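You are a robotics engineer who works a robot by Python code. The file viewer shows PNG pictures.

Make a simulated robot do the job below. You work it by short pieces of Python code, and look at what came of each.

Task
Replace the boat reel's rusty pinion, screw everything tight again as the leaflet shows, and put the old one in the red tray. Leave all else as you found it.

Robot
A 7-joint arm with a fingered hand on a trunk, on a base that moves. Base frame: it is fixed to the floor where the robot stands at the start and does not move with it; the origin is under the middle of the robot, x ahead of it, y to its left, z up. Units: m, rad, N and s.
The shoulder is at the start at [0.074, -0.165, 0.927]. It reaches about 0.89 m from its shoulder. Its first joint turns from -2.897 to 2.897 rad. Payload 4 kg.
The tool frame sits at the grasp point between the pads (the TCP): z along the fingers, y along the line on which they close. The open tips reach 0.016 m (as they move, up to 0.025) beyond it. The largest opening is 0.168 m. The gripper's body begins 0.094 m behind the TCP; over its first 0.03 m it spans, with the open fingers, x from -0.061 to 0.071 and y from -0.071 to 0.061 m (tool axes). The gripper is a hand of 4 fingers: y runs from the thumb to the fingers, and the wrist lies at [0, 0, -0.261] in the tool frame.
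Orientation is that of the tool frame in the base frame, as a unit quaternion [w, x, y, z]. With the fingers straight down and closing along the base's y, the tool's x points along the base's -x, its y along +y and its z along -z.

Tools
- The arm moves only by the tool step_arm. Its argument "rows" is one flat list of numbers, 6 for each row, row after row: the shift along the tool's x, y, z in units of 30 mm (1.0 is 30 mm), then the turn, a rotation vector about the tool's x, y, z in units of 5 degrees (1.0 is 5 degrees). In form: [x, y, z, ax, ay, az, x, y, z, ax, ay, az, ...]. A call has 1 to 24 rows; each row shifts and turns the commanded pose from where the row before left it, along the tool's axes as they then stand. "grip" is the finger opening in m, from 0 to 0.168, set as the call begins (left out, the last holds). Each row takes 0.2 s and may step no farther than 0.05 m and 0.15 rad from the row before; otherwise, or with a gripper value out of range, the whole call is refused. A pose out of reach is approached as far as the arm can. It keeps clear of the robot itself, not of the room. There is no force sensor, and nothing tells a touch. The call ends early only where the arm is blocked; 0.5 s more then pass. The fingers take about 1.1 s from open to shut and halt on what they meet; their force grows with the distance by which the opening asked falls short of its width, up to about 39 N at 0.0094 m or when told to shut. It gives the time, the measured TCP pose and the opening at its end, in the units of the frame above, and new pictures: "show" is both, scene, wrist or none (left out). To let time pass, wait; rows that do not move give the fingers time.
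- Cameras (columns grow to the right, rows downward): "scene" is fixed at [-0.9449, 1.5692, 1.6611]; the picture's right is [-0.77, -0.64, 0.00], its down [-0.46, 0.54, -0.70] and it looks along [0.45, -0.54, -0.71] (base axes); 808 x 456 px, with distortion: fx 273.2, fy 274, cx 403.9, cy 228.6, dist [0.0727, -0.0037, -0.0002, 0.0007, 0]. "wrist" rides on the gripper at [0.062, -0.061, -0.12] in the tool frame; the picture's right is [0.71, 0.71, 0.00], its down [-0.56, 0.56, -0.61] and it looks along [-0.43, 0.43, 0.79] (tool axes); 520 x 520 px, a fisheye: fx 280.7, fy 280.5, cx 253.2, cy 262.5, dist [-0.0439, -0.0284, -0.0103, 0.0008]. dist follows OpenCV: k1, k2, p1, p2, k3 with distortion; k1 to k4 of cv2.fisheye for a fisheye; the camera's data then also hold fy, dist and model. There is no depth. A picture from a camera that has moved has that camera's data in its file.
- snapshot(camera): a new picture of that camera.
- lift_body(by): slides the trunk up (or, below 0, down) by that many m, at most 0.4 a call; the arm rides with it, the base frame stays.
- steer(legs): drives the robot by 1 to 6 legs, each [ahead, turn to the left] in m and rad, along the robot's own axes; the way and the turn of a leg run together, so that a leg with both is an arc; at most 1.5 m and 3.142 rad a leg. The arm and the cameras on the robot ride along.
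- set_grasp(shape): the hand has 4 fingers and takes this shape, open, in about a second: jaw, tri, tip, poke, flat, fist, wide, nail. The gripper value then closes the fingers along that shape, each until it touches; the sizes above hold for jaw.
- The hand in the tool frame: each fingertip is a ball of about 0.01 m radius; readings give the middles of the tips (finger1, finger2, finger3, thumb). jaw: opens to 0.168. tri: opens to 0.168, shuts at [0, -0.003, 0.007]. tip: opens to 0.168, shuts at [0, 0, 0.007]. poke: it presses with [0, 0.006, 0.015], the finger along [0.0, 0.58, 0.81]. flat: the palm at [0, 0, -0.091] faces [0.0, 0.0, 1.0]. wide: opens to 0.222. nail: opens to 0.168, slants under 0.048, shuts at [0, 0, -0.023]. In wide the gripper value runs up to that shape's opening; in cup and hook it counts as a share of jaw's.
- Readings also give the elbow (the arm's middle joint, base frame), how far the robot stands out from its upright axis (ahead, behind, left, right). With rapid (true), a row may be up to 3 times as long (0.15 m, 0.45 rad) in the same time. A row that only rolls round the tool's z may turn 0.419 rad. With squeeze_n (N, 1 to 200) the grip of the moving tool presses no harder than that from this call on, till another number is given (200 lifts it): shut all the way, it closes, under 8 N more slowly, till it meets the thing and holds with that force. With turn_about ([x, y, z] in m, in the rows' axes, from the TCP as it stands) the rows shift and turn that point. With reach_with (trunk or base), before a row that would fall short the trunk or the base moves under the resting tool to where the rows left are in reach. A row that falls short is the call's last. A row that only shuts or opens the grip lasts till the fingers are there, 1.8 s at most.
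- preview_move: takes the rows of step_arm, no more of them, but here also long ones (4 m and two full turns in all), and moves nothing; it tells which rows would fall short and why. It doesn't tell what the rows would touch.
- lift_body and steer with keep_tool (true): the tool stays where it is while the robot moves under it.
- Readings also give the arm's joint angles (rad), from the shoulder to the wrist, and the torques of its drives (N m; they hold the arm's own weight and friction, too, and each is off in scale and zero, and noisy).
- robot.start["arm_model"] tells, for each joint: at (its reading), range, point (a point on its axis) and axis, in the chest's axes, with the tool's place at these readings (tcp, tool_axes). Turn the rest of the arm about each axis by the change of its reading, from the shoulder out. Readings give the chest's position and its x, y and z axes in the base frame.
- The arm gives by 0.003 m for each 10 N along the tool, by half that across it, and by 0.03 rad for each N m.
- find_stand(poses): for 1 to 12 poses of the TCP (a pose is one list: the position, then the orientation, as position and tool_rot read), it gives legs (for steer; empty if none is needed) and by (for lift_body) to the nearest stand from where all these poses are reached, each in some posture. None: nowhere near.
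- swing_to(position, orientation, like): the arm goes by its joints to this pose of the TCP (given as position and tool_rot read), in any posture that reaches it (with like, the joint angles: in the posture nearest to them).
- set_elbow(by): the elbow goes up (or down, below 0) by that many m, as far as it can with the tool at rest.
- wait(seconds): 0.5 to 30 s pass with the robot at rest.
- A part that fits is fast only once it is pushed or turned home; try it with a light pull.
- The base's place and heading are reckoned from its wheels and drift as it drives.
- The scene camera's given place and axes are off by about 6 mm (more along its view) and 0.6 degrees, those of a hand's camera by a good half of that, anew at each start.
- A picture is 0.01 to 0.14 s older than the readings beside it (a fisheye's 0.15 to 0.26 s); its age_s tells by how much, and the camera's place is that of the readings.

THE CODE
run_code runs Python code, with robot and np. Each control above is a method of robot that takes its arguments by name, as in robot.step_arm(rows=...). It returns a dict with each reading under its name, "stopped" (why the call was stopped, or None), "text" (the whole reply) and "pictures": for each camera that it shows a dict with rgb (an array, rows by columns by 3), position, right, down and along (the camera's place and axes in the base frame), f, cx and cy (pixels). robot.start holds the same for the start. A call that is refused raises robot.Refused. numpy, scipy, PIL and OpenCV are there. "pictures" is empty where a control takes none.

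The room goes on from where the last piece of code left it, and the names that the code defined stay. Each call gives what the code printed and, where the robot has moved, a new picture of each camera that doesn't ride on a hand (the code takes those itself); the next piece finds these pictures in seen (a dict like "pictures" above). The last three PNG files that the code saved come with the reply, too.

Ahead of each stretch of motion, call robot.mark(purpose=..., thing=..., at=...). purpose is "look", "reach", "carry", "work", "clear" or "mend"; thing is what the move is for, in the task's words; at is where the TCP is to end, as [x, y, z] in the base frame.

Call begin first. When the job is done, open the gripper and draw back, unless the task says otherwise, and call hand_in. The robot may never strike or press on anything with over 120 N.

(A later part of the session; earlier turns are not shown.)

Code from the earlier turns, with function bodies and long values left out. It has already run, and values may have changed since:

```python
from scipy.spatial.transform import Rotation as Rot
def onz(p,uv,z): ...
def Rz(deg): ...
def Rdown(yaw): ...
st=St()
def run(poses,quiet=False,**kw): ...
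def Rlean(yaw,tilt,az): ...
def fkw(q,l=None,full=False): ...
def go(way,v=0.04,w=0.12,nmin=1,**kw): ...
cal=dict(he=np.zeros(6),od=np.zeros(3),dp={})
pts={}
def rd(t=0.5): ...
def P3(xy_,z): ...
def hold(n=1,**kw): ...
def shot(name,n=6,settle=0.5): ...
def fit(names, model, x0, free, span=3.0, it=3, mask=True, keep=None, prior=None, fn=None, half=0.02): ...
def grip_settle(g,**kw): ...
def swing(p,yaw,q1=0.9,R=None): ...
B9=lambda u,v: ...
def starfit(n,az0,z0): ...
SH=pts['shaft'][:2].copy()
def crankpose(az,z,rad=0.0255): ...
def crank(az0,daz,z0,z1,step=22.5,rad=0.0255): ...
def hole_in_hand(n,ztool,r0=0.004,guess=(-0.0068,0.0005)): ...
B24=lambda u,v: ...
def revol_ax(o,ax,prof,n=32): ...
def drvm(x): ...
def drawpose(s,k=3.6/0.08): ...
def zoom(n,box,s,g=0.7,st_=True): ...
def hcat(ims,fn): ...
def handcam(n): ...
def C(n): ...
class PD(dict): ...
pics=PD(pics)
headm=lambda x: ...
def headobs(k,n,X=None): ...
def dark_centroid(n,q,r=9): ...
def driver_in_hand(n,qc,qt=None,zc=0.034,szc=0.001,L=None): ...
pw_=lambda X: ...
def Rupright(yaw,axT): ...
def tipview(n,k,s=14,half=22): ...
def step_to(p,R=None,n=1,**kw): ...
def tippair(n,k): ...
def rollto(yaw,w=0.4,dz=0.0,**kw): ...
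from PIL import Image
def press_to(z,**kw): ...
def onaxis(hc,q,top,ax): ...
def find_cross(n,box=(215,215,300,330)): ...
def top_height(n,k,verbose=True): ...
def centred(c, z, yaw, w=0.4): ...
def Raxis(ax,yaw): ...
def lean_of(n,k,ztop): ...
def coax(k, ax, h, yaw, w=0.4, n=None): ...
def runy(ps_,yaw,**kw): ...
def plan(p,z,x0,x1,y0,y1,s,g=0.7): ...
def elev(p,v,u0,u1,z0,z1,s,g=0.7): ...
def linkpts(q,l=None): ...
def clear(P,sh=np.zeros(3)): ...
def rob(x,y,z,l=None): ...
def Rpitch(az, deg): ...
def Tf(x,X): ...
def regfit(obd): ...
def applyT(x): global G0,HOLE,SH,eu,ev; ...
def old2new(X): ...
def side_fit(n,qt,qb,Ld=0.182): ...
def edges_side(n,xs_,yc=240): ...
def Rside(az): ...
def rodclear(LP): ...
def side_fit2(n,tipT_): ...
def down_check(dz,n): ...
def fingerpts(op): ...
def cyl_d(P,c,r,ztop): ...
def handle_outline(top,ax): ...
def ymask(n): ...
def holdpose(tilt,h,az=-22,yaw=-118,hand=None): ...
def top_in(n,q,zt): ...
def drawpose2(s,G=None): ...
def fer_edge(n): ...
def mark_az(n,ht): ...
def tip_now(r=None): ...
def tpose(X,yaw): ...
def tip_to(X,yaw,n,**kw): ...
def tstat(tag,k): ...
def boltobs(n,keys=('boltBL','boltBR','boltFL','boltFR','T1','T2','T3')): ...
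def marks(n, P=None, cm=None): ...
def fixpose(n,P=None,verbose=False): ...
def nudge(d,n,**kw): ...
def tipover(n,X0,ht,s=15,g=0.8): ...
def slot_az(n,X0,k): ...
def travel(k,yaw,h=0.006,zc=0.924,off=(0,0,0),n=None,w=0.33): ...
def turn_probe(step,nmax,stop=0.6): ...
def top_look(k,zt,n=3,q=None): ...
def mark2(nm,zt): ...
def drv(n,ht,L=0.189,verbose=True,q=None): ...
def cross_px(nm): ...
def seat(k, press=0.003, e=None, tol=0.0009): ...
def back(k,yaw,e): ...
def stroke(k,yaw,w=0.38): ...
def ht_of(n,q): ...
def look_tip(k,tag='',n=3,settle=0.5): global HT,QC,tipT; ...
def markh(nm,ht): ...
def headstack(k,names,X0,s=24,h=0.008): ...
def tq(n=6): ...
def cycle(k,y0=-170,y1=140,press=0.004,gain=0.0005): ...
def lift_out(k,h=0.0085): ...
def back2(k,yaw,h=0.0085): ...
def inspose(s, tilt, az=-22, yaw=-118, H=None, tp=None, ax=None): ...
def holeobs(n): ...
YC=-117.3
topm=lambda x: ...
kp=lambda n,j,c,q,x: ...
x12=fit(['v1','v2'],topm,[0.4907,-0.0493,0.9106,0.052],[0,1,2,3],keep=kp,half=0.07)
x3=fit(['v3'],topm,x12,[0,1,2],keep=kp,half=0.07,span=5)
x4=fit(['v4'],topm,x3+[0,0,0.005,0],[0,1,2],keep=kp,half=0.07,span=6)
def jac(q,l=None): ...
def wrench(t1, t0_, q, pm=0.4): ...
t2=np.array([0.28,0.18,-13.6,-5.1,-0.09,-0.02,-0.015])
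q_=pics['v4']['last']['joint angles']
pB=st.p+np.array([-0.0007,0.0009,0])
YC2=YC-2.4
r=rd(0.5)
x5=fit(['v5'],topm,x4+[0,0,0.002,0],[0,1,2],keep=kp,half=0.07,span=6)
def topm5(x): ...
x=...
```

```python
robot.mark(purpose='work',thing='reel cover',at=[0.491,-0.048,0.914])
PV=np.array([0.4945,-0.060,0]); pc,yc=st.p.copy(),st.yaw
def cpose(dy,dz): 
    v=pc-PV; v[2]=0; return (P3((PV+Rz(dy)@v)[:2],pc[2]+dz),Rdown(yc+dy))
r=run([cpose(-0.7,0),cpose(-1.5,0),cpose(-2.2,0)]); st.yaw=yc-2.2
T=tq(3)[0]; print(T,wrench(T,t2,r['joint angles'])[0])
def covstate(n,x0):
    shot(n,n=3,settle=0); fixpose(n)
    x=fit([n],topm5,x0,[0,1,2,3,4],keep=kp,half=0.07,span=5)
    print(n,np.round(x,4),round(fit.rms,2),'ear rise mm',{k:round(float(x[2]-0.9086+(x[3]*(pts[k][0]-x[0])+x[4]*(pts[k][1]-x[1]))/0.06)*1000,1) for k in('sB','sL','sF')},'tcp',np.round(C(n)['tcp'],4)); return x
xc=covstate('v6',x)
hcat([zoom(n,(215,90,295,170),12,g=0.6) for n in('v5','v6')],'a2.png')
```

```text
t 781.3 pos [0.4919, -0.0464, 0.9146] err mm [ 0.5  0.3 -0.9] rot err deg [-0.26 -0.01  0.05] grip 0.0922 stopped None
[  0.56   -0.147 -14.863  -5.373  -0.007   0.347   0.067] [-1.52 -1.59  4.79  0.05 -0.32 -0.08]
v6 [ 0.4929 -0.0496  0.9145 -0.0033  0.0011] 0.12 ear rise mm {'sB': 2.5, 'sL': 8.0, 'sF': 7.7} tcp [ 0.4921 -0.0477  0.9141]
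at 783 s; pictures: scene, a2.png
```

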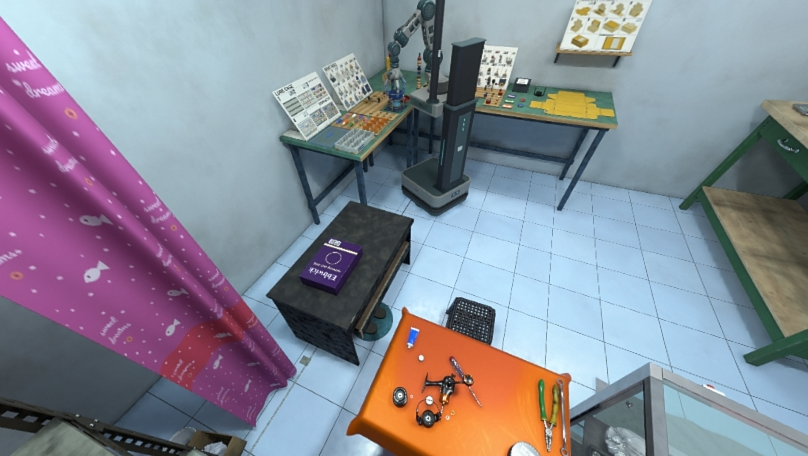

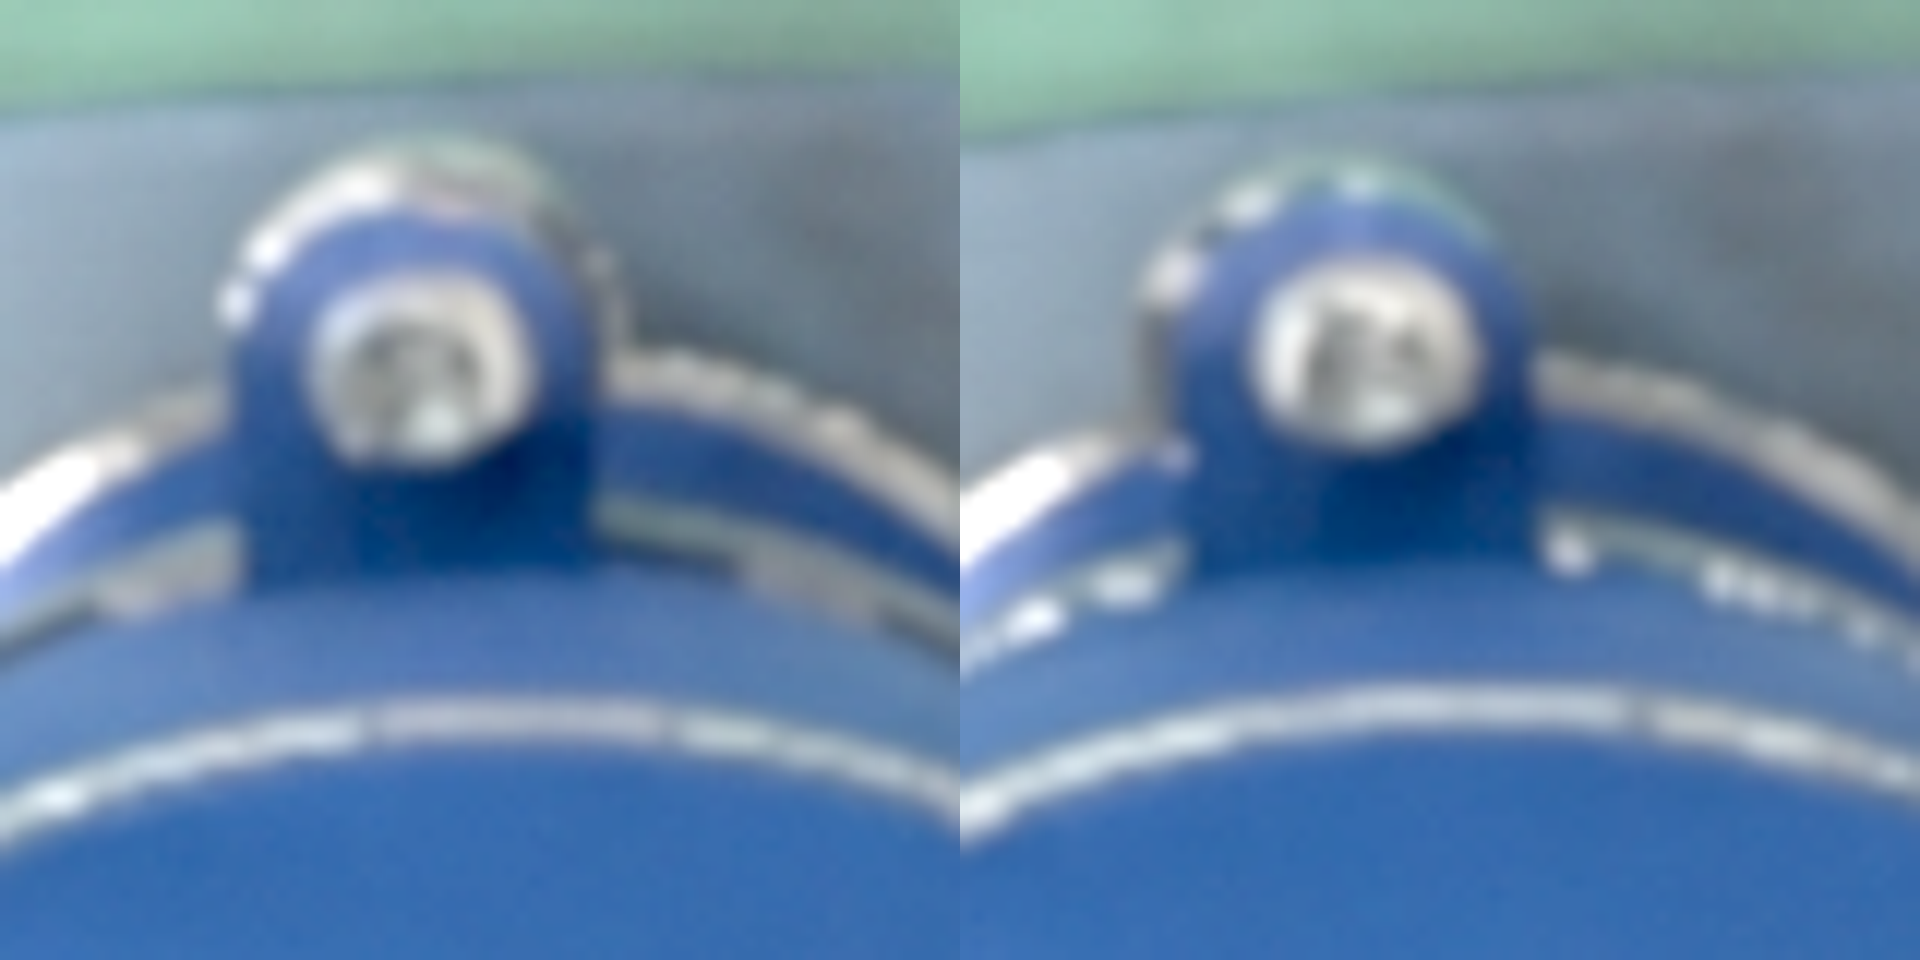

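```python
def tiltx(deg): # raises the side toward the back screw
    a=np.radians(-7.6); return Rot.from_rotvec(np.array([np.sin(a),-np.cos(a),0])*np.radians(deg)).as_matrix()
p_,R_=cpose(0,0); st.yaw=yc
r=run([(cpose(-1.1,0)[0],tiltx(0.8)@cpose(-1.1,0)[1]),(p_,tiltx(1.8)@R_)],grip=0.085,squeeze_n=22)
T=tq(2)[0]; print(T,wrench(T,t2,r['joint angles'])[0]); xc=covstate('v7',xc)
if xc[2]+xc[3]-0.9086<0.0045:
    r=run([(p_+[0,0,0.001],tiltx(2.5)@R_),(p_+[0,0,0.002],tiltx(3.2)@R_)])
    T=tq(2)[0]; print(T,wrench(T,t2,r['joint angles'])[0]); xc=covstate('v8',xc)
```

```text
t 783.8 pos [0.4909, -0.0473, 0.9128] err mm [-0.  -0.4 -2.7] rot err deg [-0.18  0.47 -0.56] grip 0.0907 stopped None
[ -0.705  -0.425 -16.915  -7.89   -0.13   -0.595  -0.1  ] [-0.6   2.06  9.19 -0.06 -0.47  0.09]
v7 [ 0.4919 -0.0502  0.9133 -0.0018  0.0001] 0.13 ear rise mm {'sB': 2.8, 'sL': 5.4, 'sF': 6.0} tcp [ 0.491  -0.0485  0.9128]
t 785.8 pos [0.4909, -0.0473, 0.9131] err mm [-0.  -0.4 -4.4] rot err deg [-0.32  1.27 -0.41] grip 0.0908 stopped None
[  0.445   0.47  -19.095  -8.415   0.91   -0.42   -0.05 ] [ 0.92 -1.72 15.72  0.34 -0.86  0.06]
v8 [ 0.4919 -0.0503  0.9132 -0.0018  0.    ] 0.14 ear rise mm {'sB': 2.7, 'sL': 5.1, 'sF': 5.9} tcp [ 0.4911 -0.0487  0.9128]
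at 787 s; pictures: scene
```

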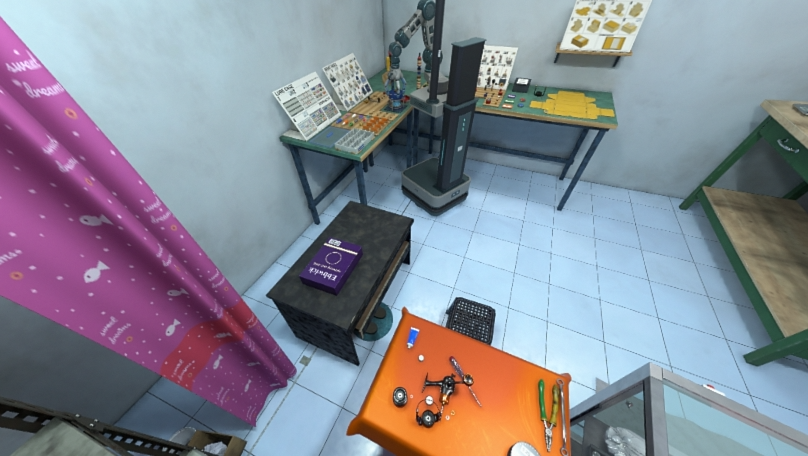

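```python
robot.mark(purpose='mend',thing='back cover screw',at=[0.491,-0.048,0.914])
def wp(dy,dz,t=1.0):
    p,R=cpose(dy,dz); return (p,tiltx(t)@R)
r=run([wp(-0.7,0.002,2.2),wp(-1.5,0.0022,1.4),wp(-2.3,0.0023)],quiet=True); w_=wrench(r['joint torques'],t2,r['joint angles'])[0]; print(w_,r['position'])
for i in range(3):
    if w_[2]<5: break
    r=run([wp(-2.3,-0.0015),wp(-1.5,-0.004),wp(1.0,-0.004),wp(2.0,-0.002),wp(2.0,0.0023),wp(1.0,0.0023),wp(-0.6,0.0023),wp(-2.3,0.0023)],quiet=True)
    w_=wrench(r['joint torques'],t2,r['joint angles'])[0]; print(w_,r['position'])
st.yaw=yc-2.3; rd(0.5); xc=covstate('v9',xc)
hcat([zoom(n,(215,90,295,170),12,g=0.6) for n in('v8','v9')],'a2.png')
```

```text
[-3.24 -4.49 13.85  0.54 -1.   -0.15] [0.4912, -0.0457, 0.914]
[-1.28 -2.71 12.83 -0.32 -0.66 -0.23] [0.4912, -0.0457, 0.9141]
[-2.67 -5.04 12.97  0.72 -1.1  -0.12] [0.4911, -0.0453, 0.9138]
[-1.03 -5.34 13.41  0.48 -1.08 -0.09] [0.4915, -0.0454, 0.9139]
v9 [ 0.4931 -0.0493  0.9145 -0.0033  0.0009] 0.13 ear rise mm {'sB': 2.6, 'sL': 7.9, 'sF': 7.8} tcp [ 0.4921 -0.0471  0.9144]
at 795 s; pictures: scene, a2.png
```

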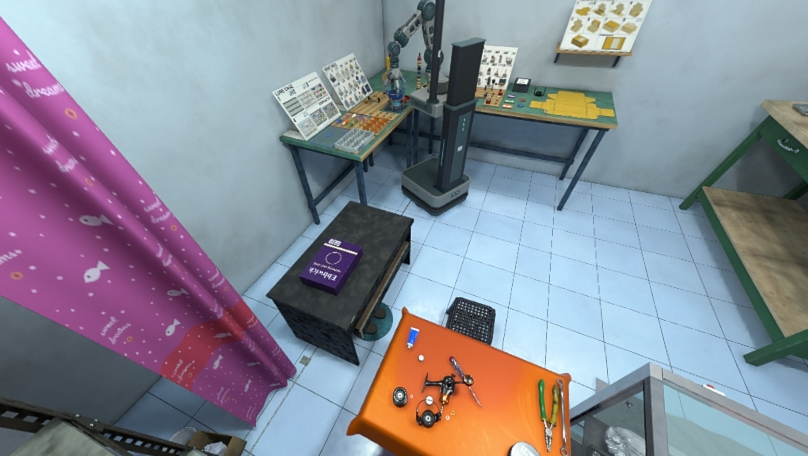

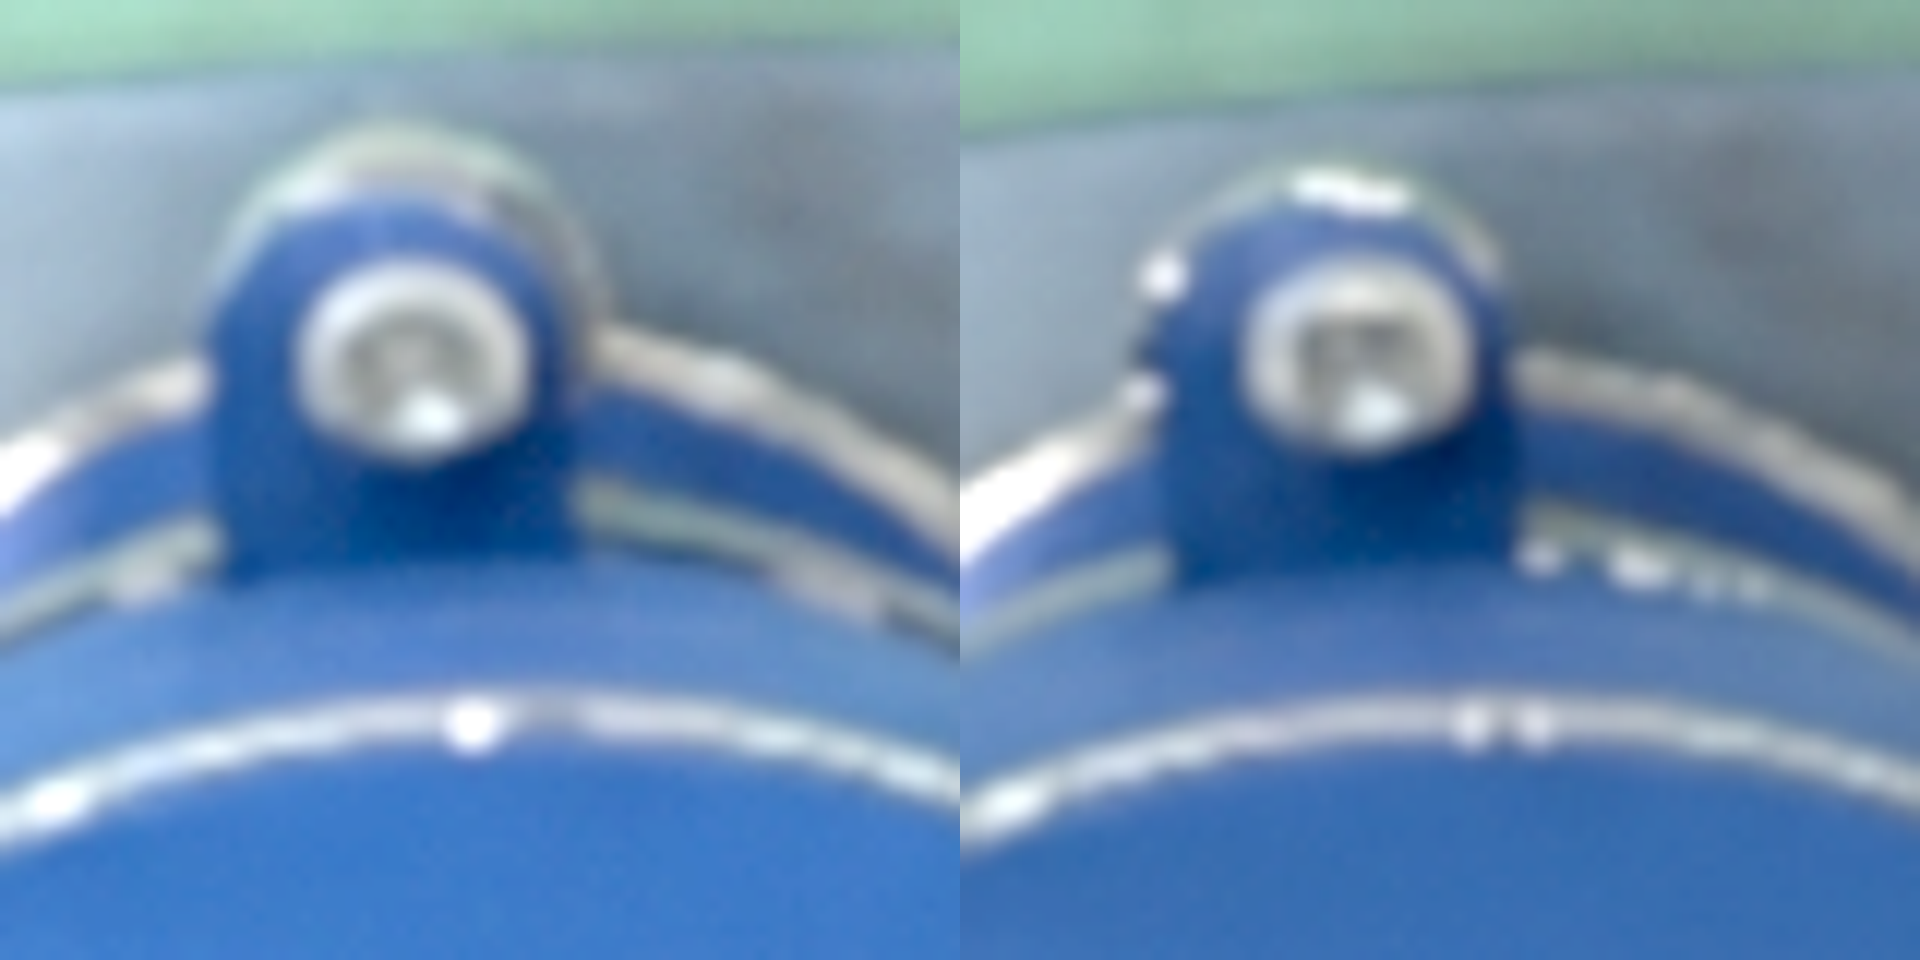

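```python
r=run([wp(-1.8,-0.001,1.5),wp(-1.2,-0.004,2.0),wp(-1.0,-0.006,2.0),wp(-1.0,-0.0072,2.0)]); st.yaw=yc-1.0
print(wrench(r['joint torques'],t2,r['joint angles'])[0])
r=hold(2,grip=0.12); print(r['grip_width'],r['fingertips']); rd(0.5)
xc=covstate('v10',[0.491,-0.0497,0.9088,0,0])
hcat([zoom(n,(215,90,295,170),12,g=0.6) for n in('v2','v10')],'a2.png')
for n in ['n7','n8','n9','n10','n11','n12','n13','s13','s14','s15','h2','h3','k1','g10']:
    l=pics[n]['last']; f_=np.array(l['fingertips']); print(n,l['shape'],l['grip_width'],np.round(np.hypot(f_[:,0],f_[:,1]),4),np.round(f_[:,2],4))
```

```text
t 796.2 pos [0.4922, -0.0467, 0.9089] err mm [1.  0.1 0.6] rot err deg [-0.21 -0.41 -0.74] grip 0.0909 stopped None
[-0.39  0.69 -2.61 -0.15  0.12 -0.  ]
t 797.6 pos [0.4906, -0.0464, 0.9075] err mm [-0.6  0.4 -0.8] rot err deg [-0.27 -0.31 -0.58] grip 0.12 stopped None
0.12 [[0.0702, -0.0007, 0.0065], [0.0001, 0.0704, 0.0066], [-0.0703, -0.0001, 0.0068], [-0.0004, -0.0704, 0.0057]]
v10 [ 0.4923 -0.0499  0.909   0.0002  0.    ] 0.13 ear rise mm {'sB': 0.5, 'sL': 0.3, 'sF': 0.2} tcp [ 0.4916 -0.0481  0.9077]
n7 tip 0.018 [0.0967 0.0177 0.0984 0.0168] [0.0043 0.0058 0.0058 0.0053]
n8 tip 0.0398 [0.1237 0.0282 0.1241 0.0299] [-0.0114  0.0065 -0.0123  0.0071]
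n9 tip 0.0171 [0.099  0.0168 0.0976 0.0165] [0.0045 0.0046 0.0055 0.0069]
n10 tip 0.0378 [0.1242 0.0277 0.124  0.0284] [-0.0124  0.0071 -0.0119  0.0069]
n11 tip 0.0153 [0.0979 0.0155 0.0989 0.0164] [0.0051 0.006  0.0047 0.0057]
n12 tip 0.0161 [0.097  0.0161 0.0982 0.0165] [0.0052 0.0059 0.0052 0.0063]
n13 tip 0.016 [0.097  0.0161 0.0982 0.0165] [0.0052 0.0059 0.0052 0.0063]
s13 tip 0.0226 [0.1025 0.019  0.1062 0.0194] [0.0016 0.0059 0.0016 0.006 ]
s14 tip 0.0225 [0.0981 0.019  0.1091 0.019 ] [0.0058 0.0059 0.0002 0.0057]
s15 tip 0.0225 [0.0981 0.019  0.1101 0.019 ] [ 0.0058  0.0059 -0.0013  0.0057]
h2 tip 0.0999 [0.1026 0.0608 0.1064 0.0593] [0.0029 0.007  0.0006 0.0051]
h3 tip 0.0998 [0.0967 0.0608 0.0996 0.0593] [0.0056 0.007  0.0048 0.0051]
k1 jaw 0.0296 [0.0169 0.0222 0.0235 0.0203] [0.005  0.0046 0.0037 0.0052]
g10 jaw 0.0297 [0.0183 0.0234 0.0235 0.0203] [0.0049 0.006  0.0037 0.0052]
at 798 s; pictures: scene, a2.png
```

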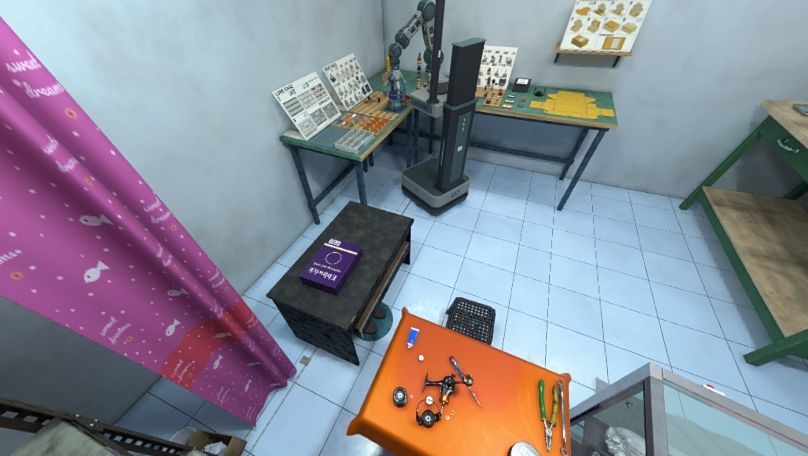

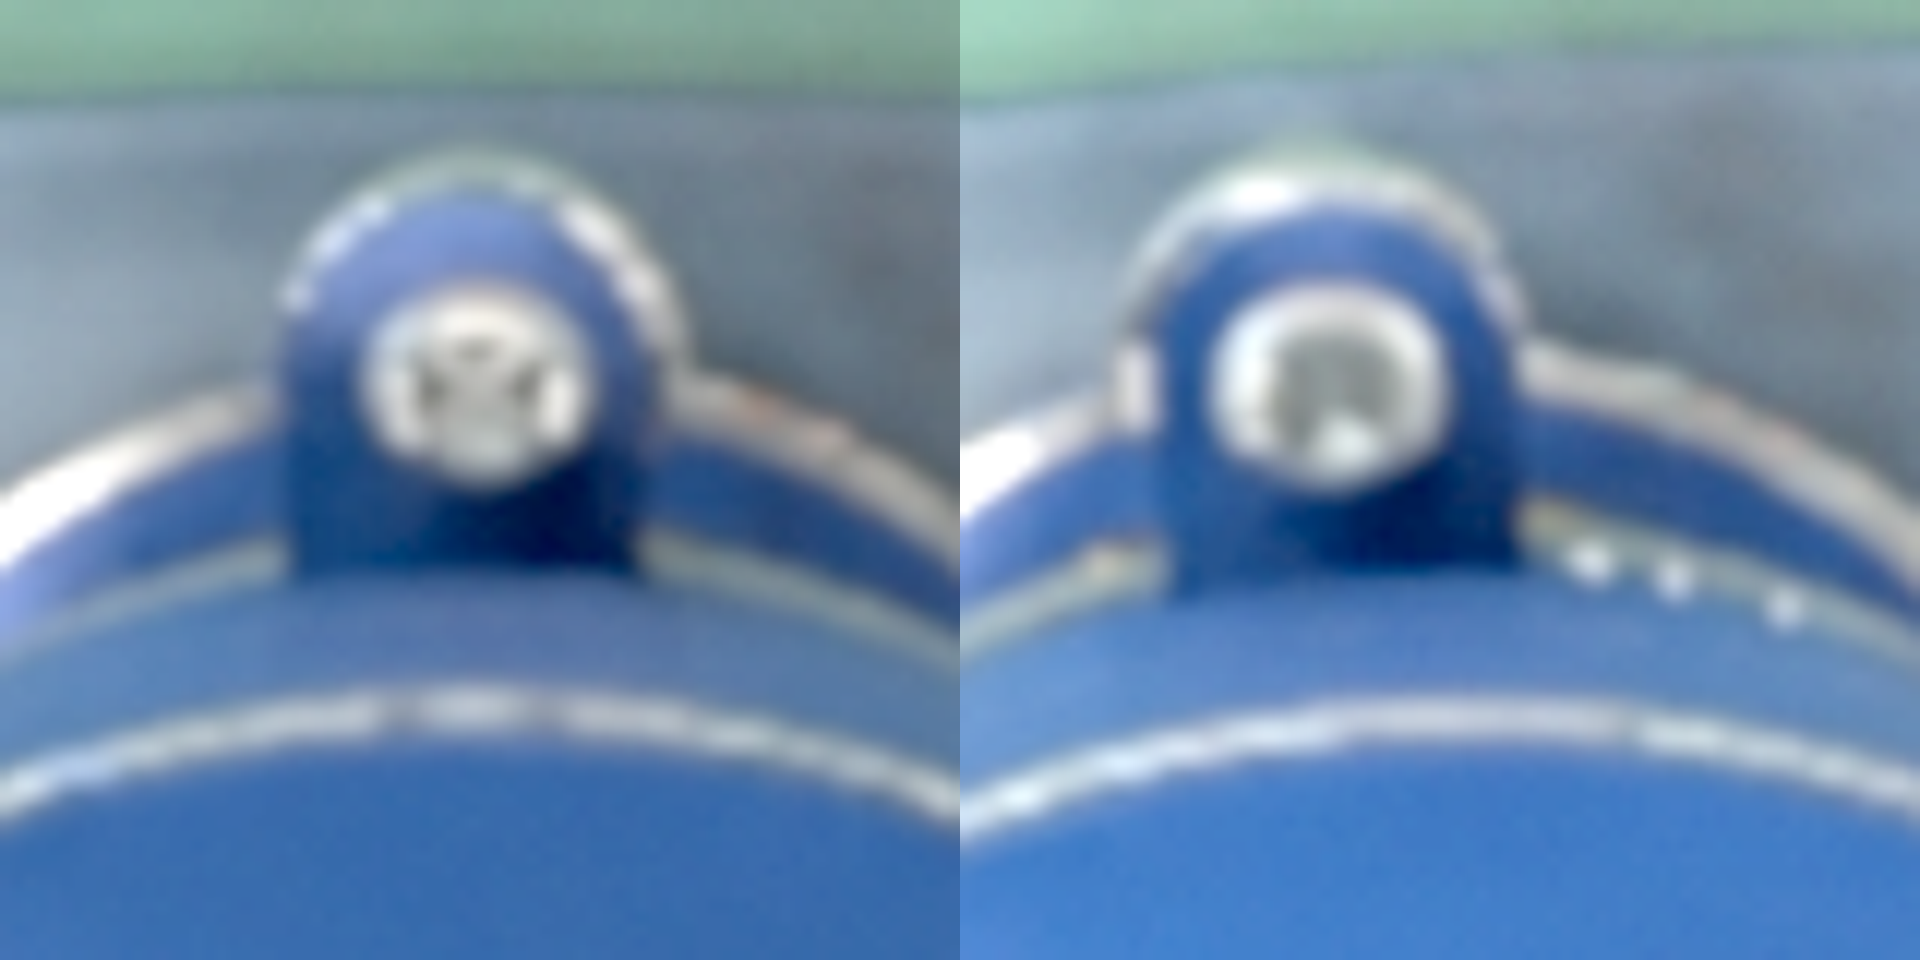

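```python
cm=C('v10'); bias=cm['tcp']-st.p; print('true minus cmd',np.round(bias*1000,1))
Cc=np.array([0.4913,-0.0491]); azB=-7.6; eB=np.array([np.cos(np.radians(azB)),np.sin(np.radians(azB))])
ctr=np.array(pts['sB'][:2])+eB*(0.007-0.0704)-bias[:2]; print(ctr)
def fp(az,z): return (P3(ctr,z+0.0066-bias[2]),Rdown(az-90))
robot.mark(purpose='mend',thing='back cover screw',at=[float(ctr[0]),float(ctr[1]),0.9])
r=run([fp(-27,0.8985),fp(-23,0.895),fp(-19,0.8937)],quiet=True); t3=np.array(r['joint torques']); print(t3)
r=run([fp(a,0.8935) for a in(-16,-13,-10,-7.6)]); w_=wrench(r['joint torques'],t3,r['joint angles'])[0]; print(w_,r['fingertips'][1]); st.yaw=-97.6
```

```text
true minus cmd [ 0.5 -1.3 -0.6]
[ 0.4894 -0.0476]
[ -0.46  -0.31 -13.99  -5.16  -0.02   0.05   0.06]
t 800.4 pos [0.4898, -0.0471, 0.9016] err mm [0.4 0.5 0.9] rot err deg [-0.43 -0.38 -0.27] grip 0.12 stopped None
[-1.26  1.37 -4.03 -0.01  0.01  0.08] [0.0006, 0.0707, 0.0064]
at 800 s; pictures: scene
```

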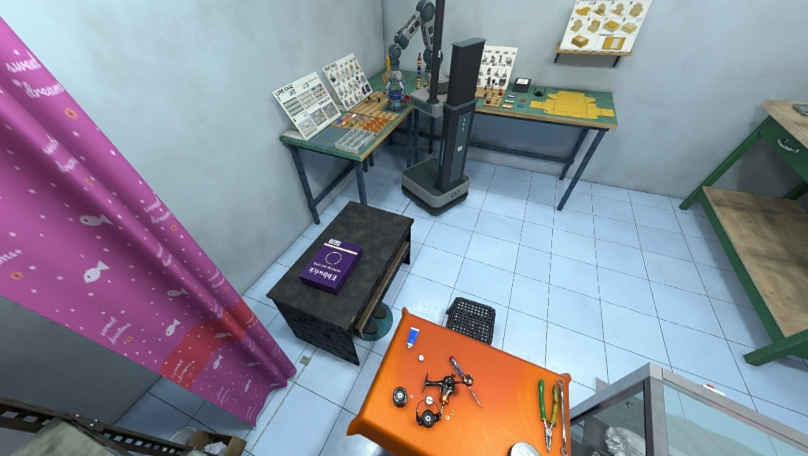

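```python
zp=0.8925
ps=[fp(a,zp) for a in(-5,-2,1)]+[fp(3.5,zp+0.002)]
for i in range(2):
    ps+=[fp(2,0.8995),fp(-5,0.9015),fp(-13,0.9015),fp(-19,0.898),fp(-19.5,0.8932),fp(-16.5,zp),fp(-13,zp),fp(-9.5,zp),fp(-6,zp),fp(-2.5,zp),fp(1,zp),fp(3.5,zp+0.002)]
r=run(ps[:16],quiet=True); r=run(ps[16:],quiet=True)
r=run([fp(2,0.8995),fp(-5,0.9015),fp(-13,0.9015),fp(-21,0.9012)]+[(P3(np.array([0.4915,-0.0497])-bias[:2],0.9068),Rdown(YC))]); st.yaw=YC
rd(0.5); xc=covstate('v11',xc)
hcat([zoom(n,(215,90,295,170),12,g=0.6) for n in('v2','v11')],'a2.png')
```

```text
t 808.4 pos [0.4907, -0.0495, 0.9072] err mm [-0.3 -1.1  0.4] rot err deg [-0.35 -0.08 -0.44] grip 0.12 stopped None
v11 [ 0.4925 -0.0502  0.9088  0.0002  0.0001] 0.13 ear rise mm {'sB': 0.4, 'sL': 0.2, 'sF': -0.0} tcp [ 0.4909 -0.0511  0.9073]
at 809 s; pictures: scene, a2.png
```

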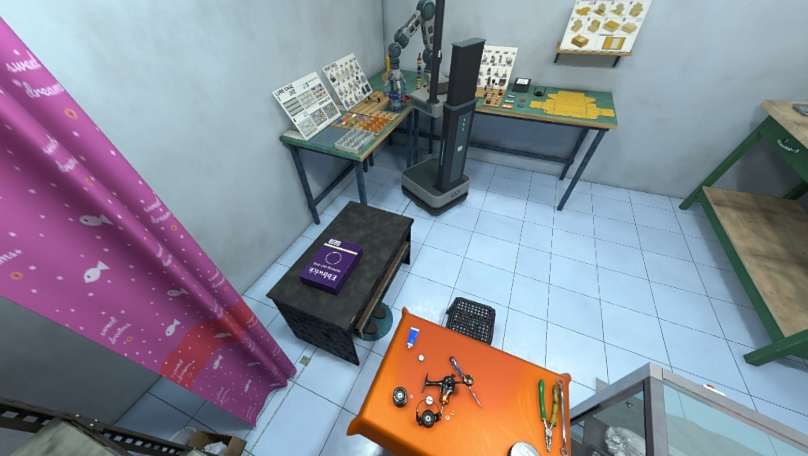

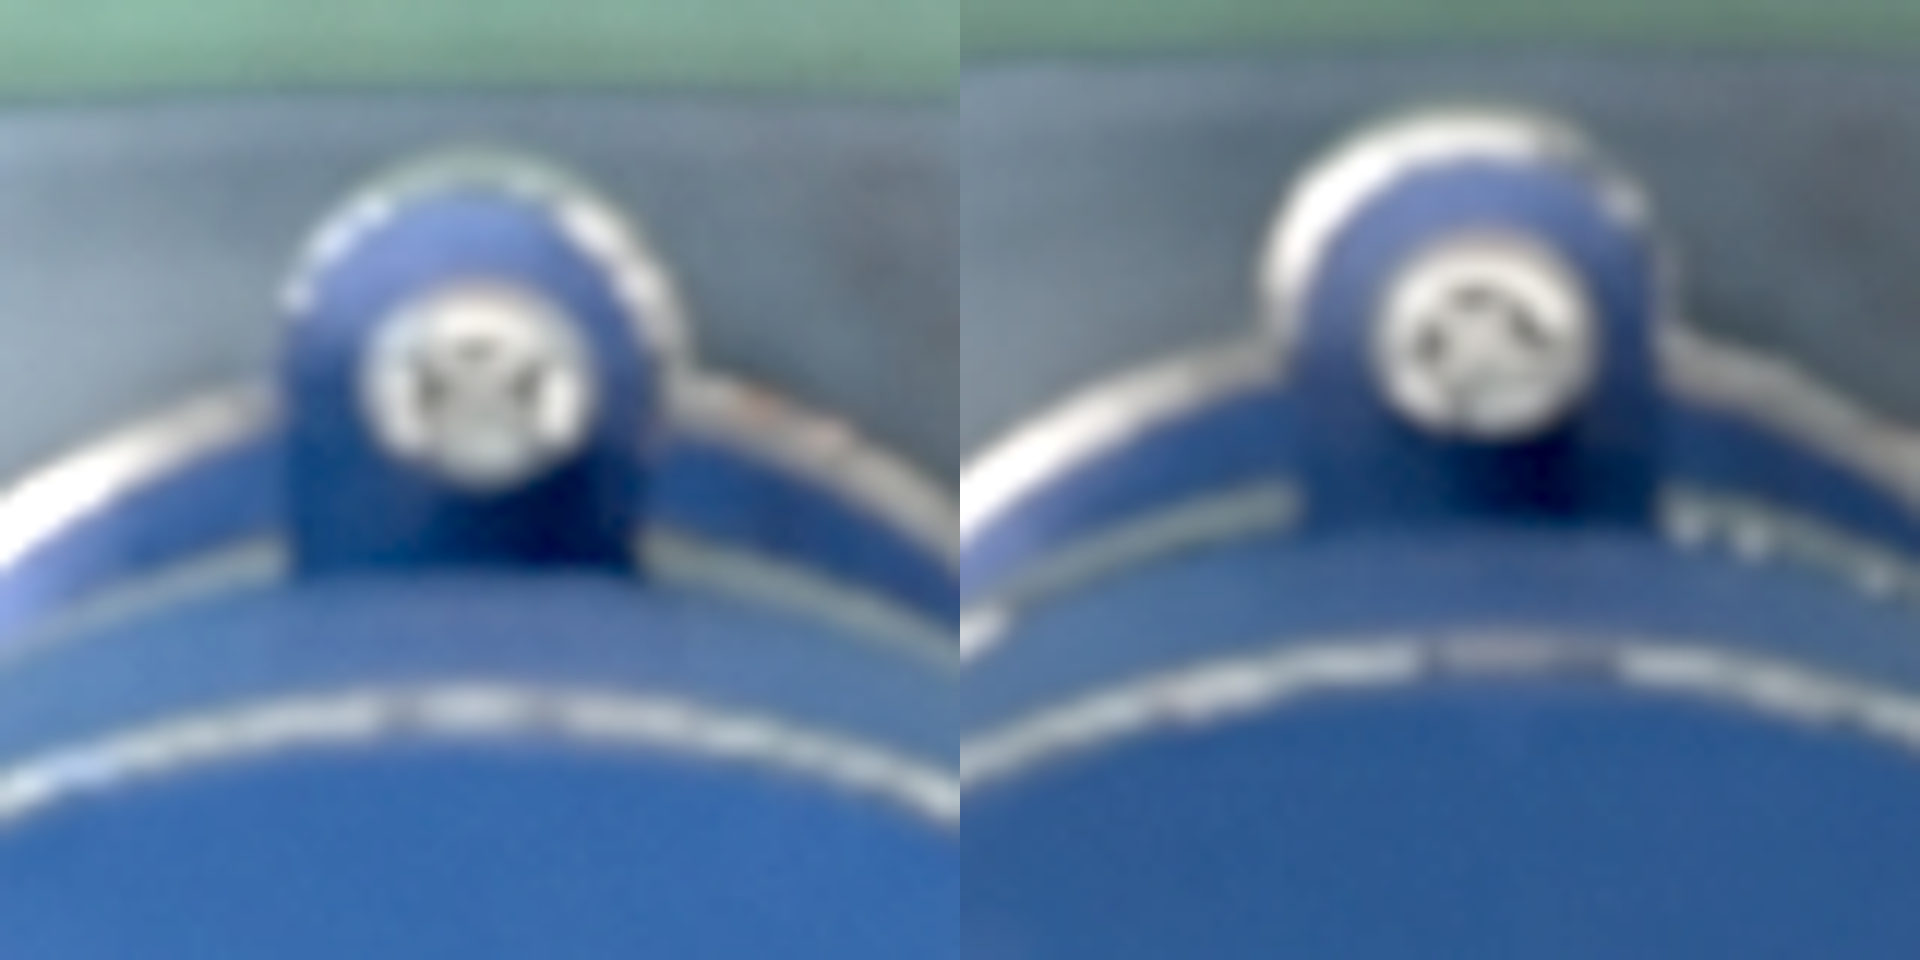

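```python
robot.mark(purpose='carry',thing='reel cover',at=[0.4913,-0.0491,0.99])
r=run([(st.p+[0.0013,0.0008,-0.0008],st.R)],grip=0.108,quiet=True); t2=np.array(r['joint torques'])*0.5+t2*0.5
r=grip_settle(0.085,squeeze_n=7); print(r['grip_width'],r['fingertips'],wrench(r['joint torques'],t2,r['joint angles'])[0])
xc=covstate('v12',xc)
r=run([(st.p+[-0.0006*min(1,z/0.004),0,z],st.R) for z in(0.001,0.003,0.0055,0.0075)],squeeze_n=14); r=rd(0.5); print(wrench(r['joint torques'],t2,r['joint angles'])[0])
xc=covstate('v13',xc+[0,0,0.006,0,0])
hcat([zoom(n,(215,90,295,170),12,g=0.6) for n in('v12','v13')],'a2.png')
```

```text
0.0997 [[0.0604, -0.0002, 0.0068], [0.0001, 0.0587, 0.0063], [-0.0594, -0.0003, 0.0068], [-0.0001, -0.0602, 0.0075]] [ 0.75  1.22 -0.38 -0.31  0.28  0.02]
v12 [ 0.4924 -0.0496  0.9091  0.0001  0.0003] 0.12 ear rise mm {'sB': 0.6, 'sL': 0.7, 'sF': 0.2} tcp [ 0.4924 -0.0495  0.9063]
t 812.4 pos [0.4919, -0.0483, 0.9105] err mm [ 0.2 -0.7 -3. ] rot err deg [-0.3   0.49 -0.28] grip 0.0979 stopped None
[-0.6   1.23  9.16 -0.27 -0.2   0.04]
v13 [ 0.4927 -0.0498  0.9132 -0.0019  0.0008] 0.13 ear rise mm {'sB': 2.6, 'sL': 6.0, 'sF': 5.5} tcp [ 0.4922 -0.0495  0.9107]
at 813 s; pictures: scene, a2.png
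```

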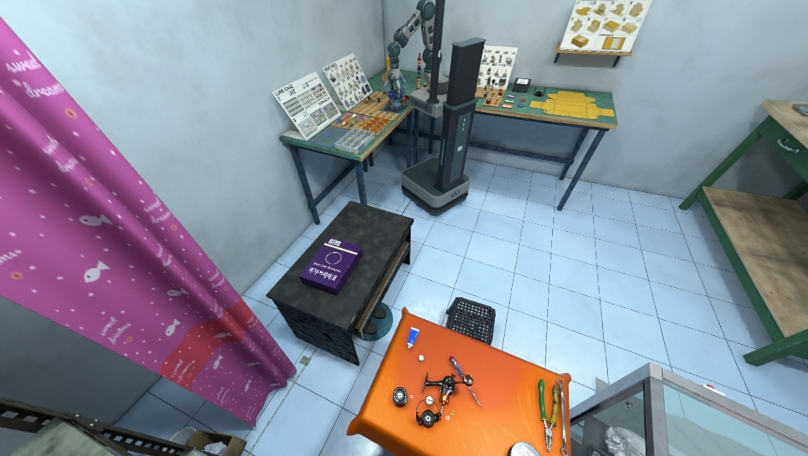

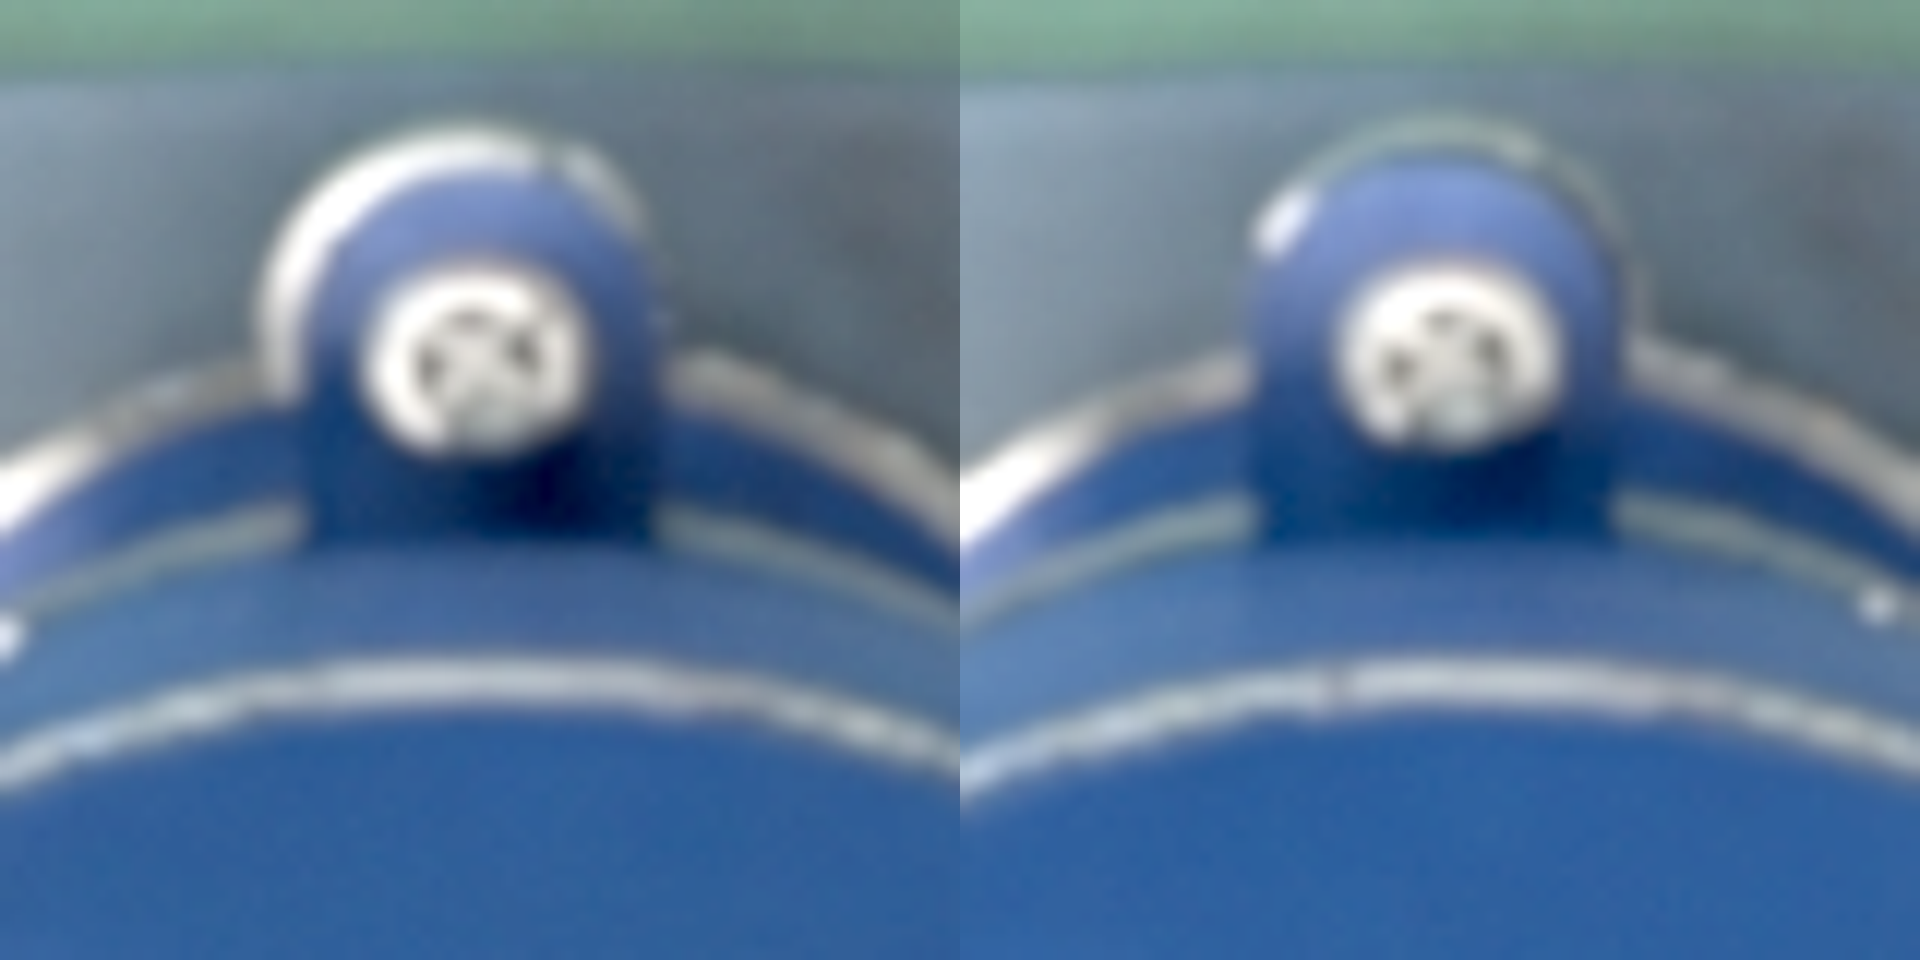

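```python
def fz(n,ref):
    l=pics[n]['last']; return wrench(l['joint torques'],np.mean([pics[m]['last']['joint torques'] for m in ref],0),l['joint angles'],pm=0.1)[0][2]
for grp,ref in ((['k88','k91','k94','k97','k101'],['k86','k87','k90','k93','k96','k99','k100']),(['k58','k62','k65','k69','k73','k79','k83'],['k61','k64','k67','k68','k71','k72','k75','k81','k82'])):
    for n in grp:
        p=pics[n]; l=p['last']; F=fz(n,ref); print(n,'cmd %.4f meas %.4f dpz %.1f F %.1f contact %.4f qc %s ht %.1f'%(p['cmd'][0][2],l['position'][2],cal['dp'][n][2],F,p['cmd'][0][2]-F*0.0003,np.round(p['qc'],1),p['ht']*1000),l['joint angles'][:3])
    print('hover meas-cmd',[round((pics[m]['last']['position'][2]-pics[m]['cmd'][0][2])*1000,1) for m in ref])
for n in ['k89','k92','k95','k98','k102','k60','k63','k66','k70','k74','k80','k84']:
    p=pics[n]; l=p['last']; print(n,'cmd %.4f meas %.4f dpz %.1f qc %s ht %.1f'%(p['cmd'][0][2],l['position'][2],cal['dp'][n][2],np.round(p['qc'],1),p['ht']*1000),l['joint torques'][2:4])
```

```text
k88 cmd 1.0209 meas 1.0244 dpz -0.2 F -8.7 contact 1.0235 qc [255.  313.4] ht 47.6 [0.152, -1.241, -0.154]
k91 cmd 1.0214 meas 1.0244 dpz 0.1 F -9.2 contact 1.0242 qc [255.9 314.5] ht 47.9 [0.164, -1.244, -0.143]
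k94 cmd 1.0219 meas 1.0253 dpz -0.4 F -8.9 contact 1.0246 qc [254.3 314.9] ht 48.0 [0.131, -1.22, -0.161]
k97 cmd 1.0225 meas 1.0256 dpz -0.9 F -6.8 contact 1.0246 qc [255.6 314.4] ht 48.2 [0.133, -1.227, -0.154]
k101 cmd 1.0220 meas 1.0254 dpz -0.8 F -8.1 contact 1.0244 qc [256.  314.6] ht 48.5 [0.129, -1.206, -0.161]
hover meas-cmd [np.float64(-0.1), np.float64(-0.5), np.float64(0.8), np.float64(0.9), np.float64(0.8), np.float64(-0.7), np.float64(0.4)]
k58 cmd 1.0236 meas 1.0259 dpz 1.1 F -12.9 contact 1.0275 qc [256.8 305.6] ht 44.3 [0.487, -1.861, -0.262]
k62 cmd 1.0233 meas 1.0280 dpz -0.1 F -10.6 contact 1.0265 qc [257.7 305.7] ht 44.1 [0.524, -1.887, -0.239]
k65 cmd 1.0231 meas 1.0278 dpz 0.1 F -12.6 contact 1.0269 qc [257.6 306.6] ht 44.3 [0.468, -1.852, -0.269]
k69 cmd 1.0243 meas 1.0295 dpz -0.1 F -8.4 contact 1.0268 qc [255.7 306.4] ht 44.3 [0.456, -1.838, -0.276]
k73 cmd 1.0222 meas 1.0256 dpz 0.1 F -9.4 contact 1.0251 qc [255.  314.7] ht 47.8 [0.506, -1.887, -0.253]
k79 cmd 1.0222 meas 1.0266 dpz -0.2 F -9.5 contact 1.0251 qc [255.6 314.3] ht 47.6 [0.461, -1.845, -0.278]
k83 cmd 1.0230 meas 1.0262 dpz 0.1 F -8.8 contact 1.0257 qc [256.  314.3] ht 47.6 [0.515, -1.887, -0.244]
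hover meas-cmd [np.float64(0.4), np.float64(1.4), np.float64(-0.1), np.float64(0.2), np.float64(0.1), np.float64(0.7), np.float64(1.0), np.float64(-0.7), np.float64(0.5)]
k89 cmd 1.0209 meas 1.0254 dpz -0.1 qc [255.4 314.1] ht 47.7 [-7.86, -4.33]
k92 cmd 1.0214 meas 1.0242 dpz 0.1 qc [255.9 314.2] ht 47.9 [-9.08, -4.87]
k95 cmd 1.0219 meas 1.0255 dpz -0.2 qc [255.  314.8] ht 48.1 [-8.94, -5.08]
k98 cmd 1.0225 meas 1.0257 dpz -0.3 qc [255.7 315.1] ht 48.3 [-9.07, -4.88]
k102 cmd 1.0220 meas 1.0254 dpz -0.3 qc [255.7 314.2] ht 48.6 [-9.09, -5.1]
k60 cmd 1.0236 meas 1.0270 dpz 0.1 qc [259.  305.8] ht 44.3 [-1.63, -4.21]
k63 cmd 1.0233 meas 1.0279 dpz 0.2 qc [257.9 306.8] ht 44.3 [-1.05, -3.76]
k66 cmd 1.0231 meas 1.0299 dpz -0.4 qc [257.9 307.5] ht 44.5 [-0.21, -2.83]
k70 cmd 1.0243 meas 1.0294 dpz 0.3 qc [254.8 307.8] ht 44.5 [-0.94, -3.61]
k74 cmd 1.0222 meas 1.0259 dpz 0.2 qc [256.1 315. ] ht 47.8 [-1.66, -4.22]
k80 cmd 1.0222 meas 1.0259 dpz 0.0 qc [256.9 313.9] ht 47.7 [-1.41, -4.35]
k84 cmd 1.0230 meas 1.0255 dpz 0.4 qc [256.9 314.7] ht 47.7 [-1.71, -4.22]
at 813 s; pictures: none, as the robot has not moved
```

```python
cm=C('u4'); qc=dark_centroid('u4',dark_centroid('u4',(259,217),r=7),r=7); TOP=onz(cm,qc,0.996); print(qc,TOP,cm['tcp'])
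robot.mark(purpose='mend',thing='reel cover',at=[0.4917,-0.0476,0.9065])
p_=st.p.copy(); r=run([(p_+[0,0,z],st.R) for z in(-0.002,-0.005,-0.007)],quiet=True); print(wrench(r['joint torques'],t2,r['joint angles'])[0])
r=hold(1,grip=0.118,quiet=True)
robot.mark(purpose='reach',thing='screwdriver',at=[0.911,-0.422,0.961])
r=go([(st.p+[0,0,0.035],st.R),(np.array([0.505,-0.06,0.985]),st.R),(np.array([0.58,-0.11,1.02]),Rdown(-118))],v=0.035,quiet=True)
PRE=(np.array([0.900,-0.416,1.028]),Rlean(-118,12,-17))
r=go([(np.array([0.83,-0.36,1.042]),Rlean(-118,6,-17)),PRE],v=0.045,grip=0.066); st.yaw=-118
shot('u5',n=3); cm=C('u5'); qc=dark_centroid('u5',dark_centroid('u5',(259,217),r=7),r=7); TOP2=onz(cm,qc,0.996); print(qc,TOP2,cm['tcp'])
Image.fromarray(pics['u5']['rgb'].astype(np.uint8)[60:360,110:410]).resize((900,900),Image.LANCZOS).save('a1.png')
```

```text
[258.7421 217.4332] [ 0.9071 -0.4206  0.996 ] [ 0.898  -0.4173  1.0272]
[ 1.06  3.13 -2.39 -0.8   0.14 -0.03]
t 819.8 pos [0.8985, -0.4202, 1.0311] err mm [-1.5 -4.2  3.1] rot err deg [-0.35  0.31 -0.1 ] grip 0.0655 stopped None
[259.1211 212.0639] [ 0.9087 -0.4205  0.996 ] [ 0.8992 -0.4188  1.0312]
at 820 s; pictures: scene, a1.png
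```

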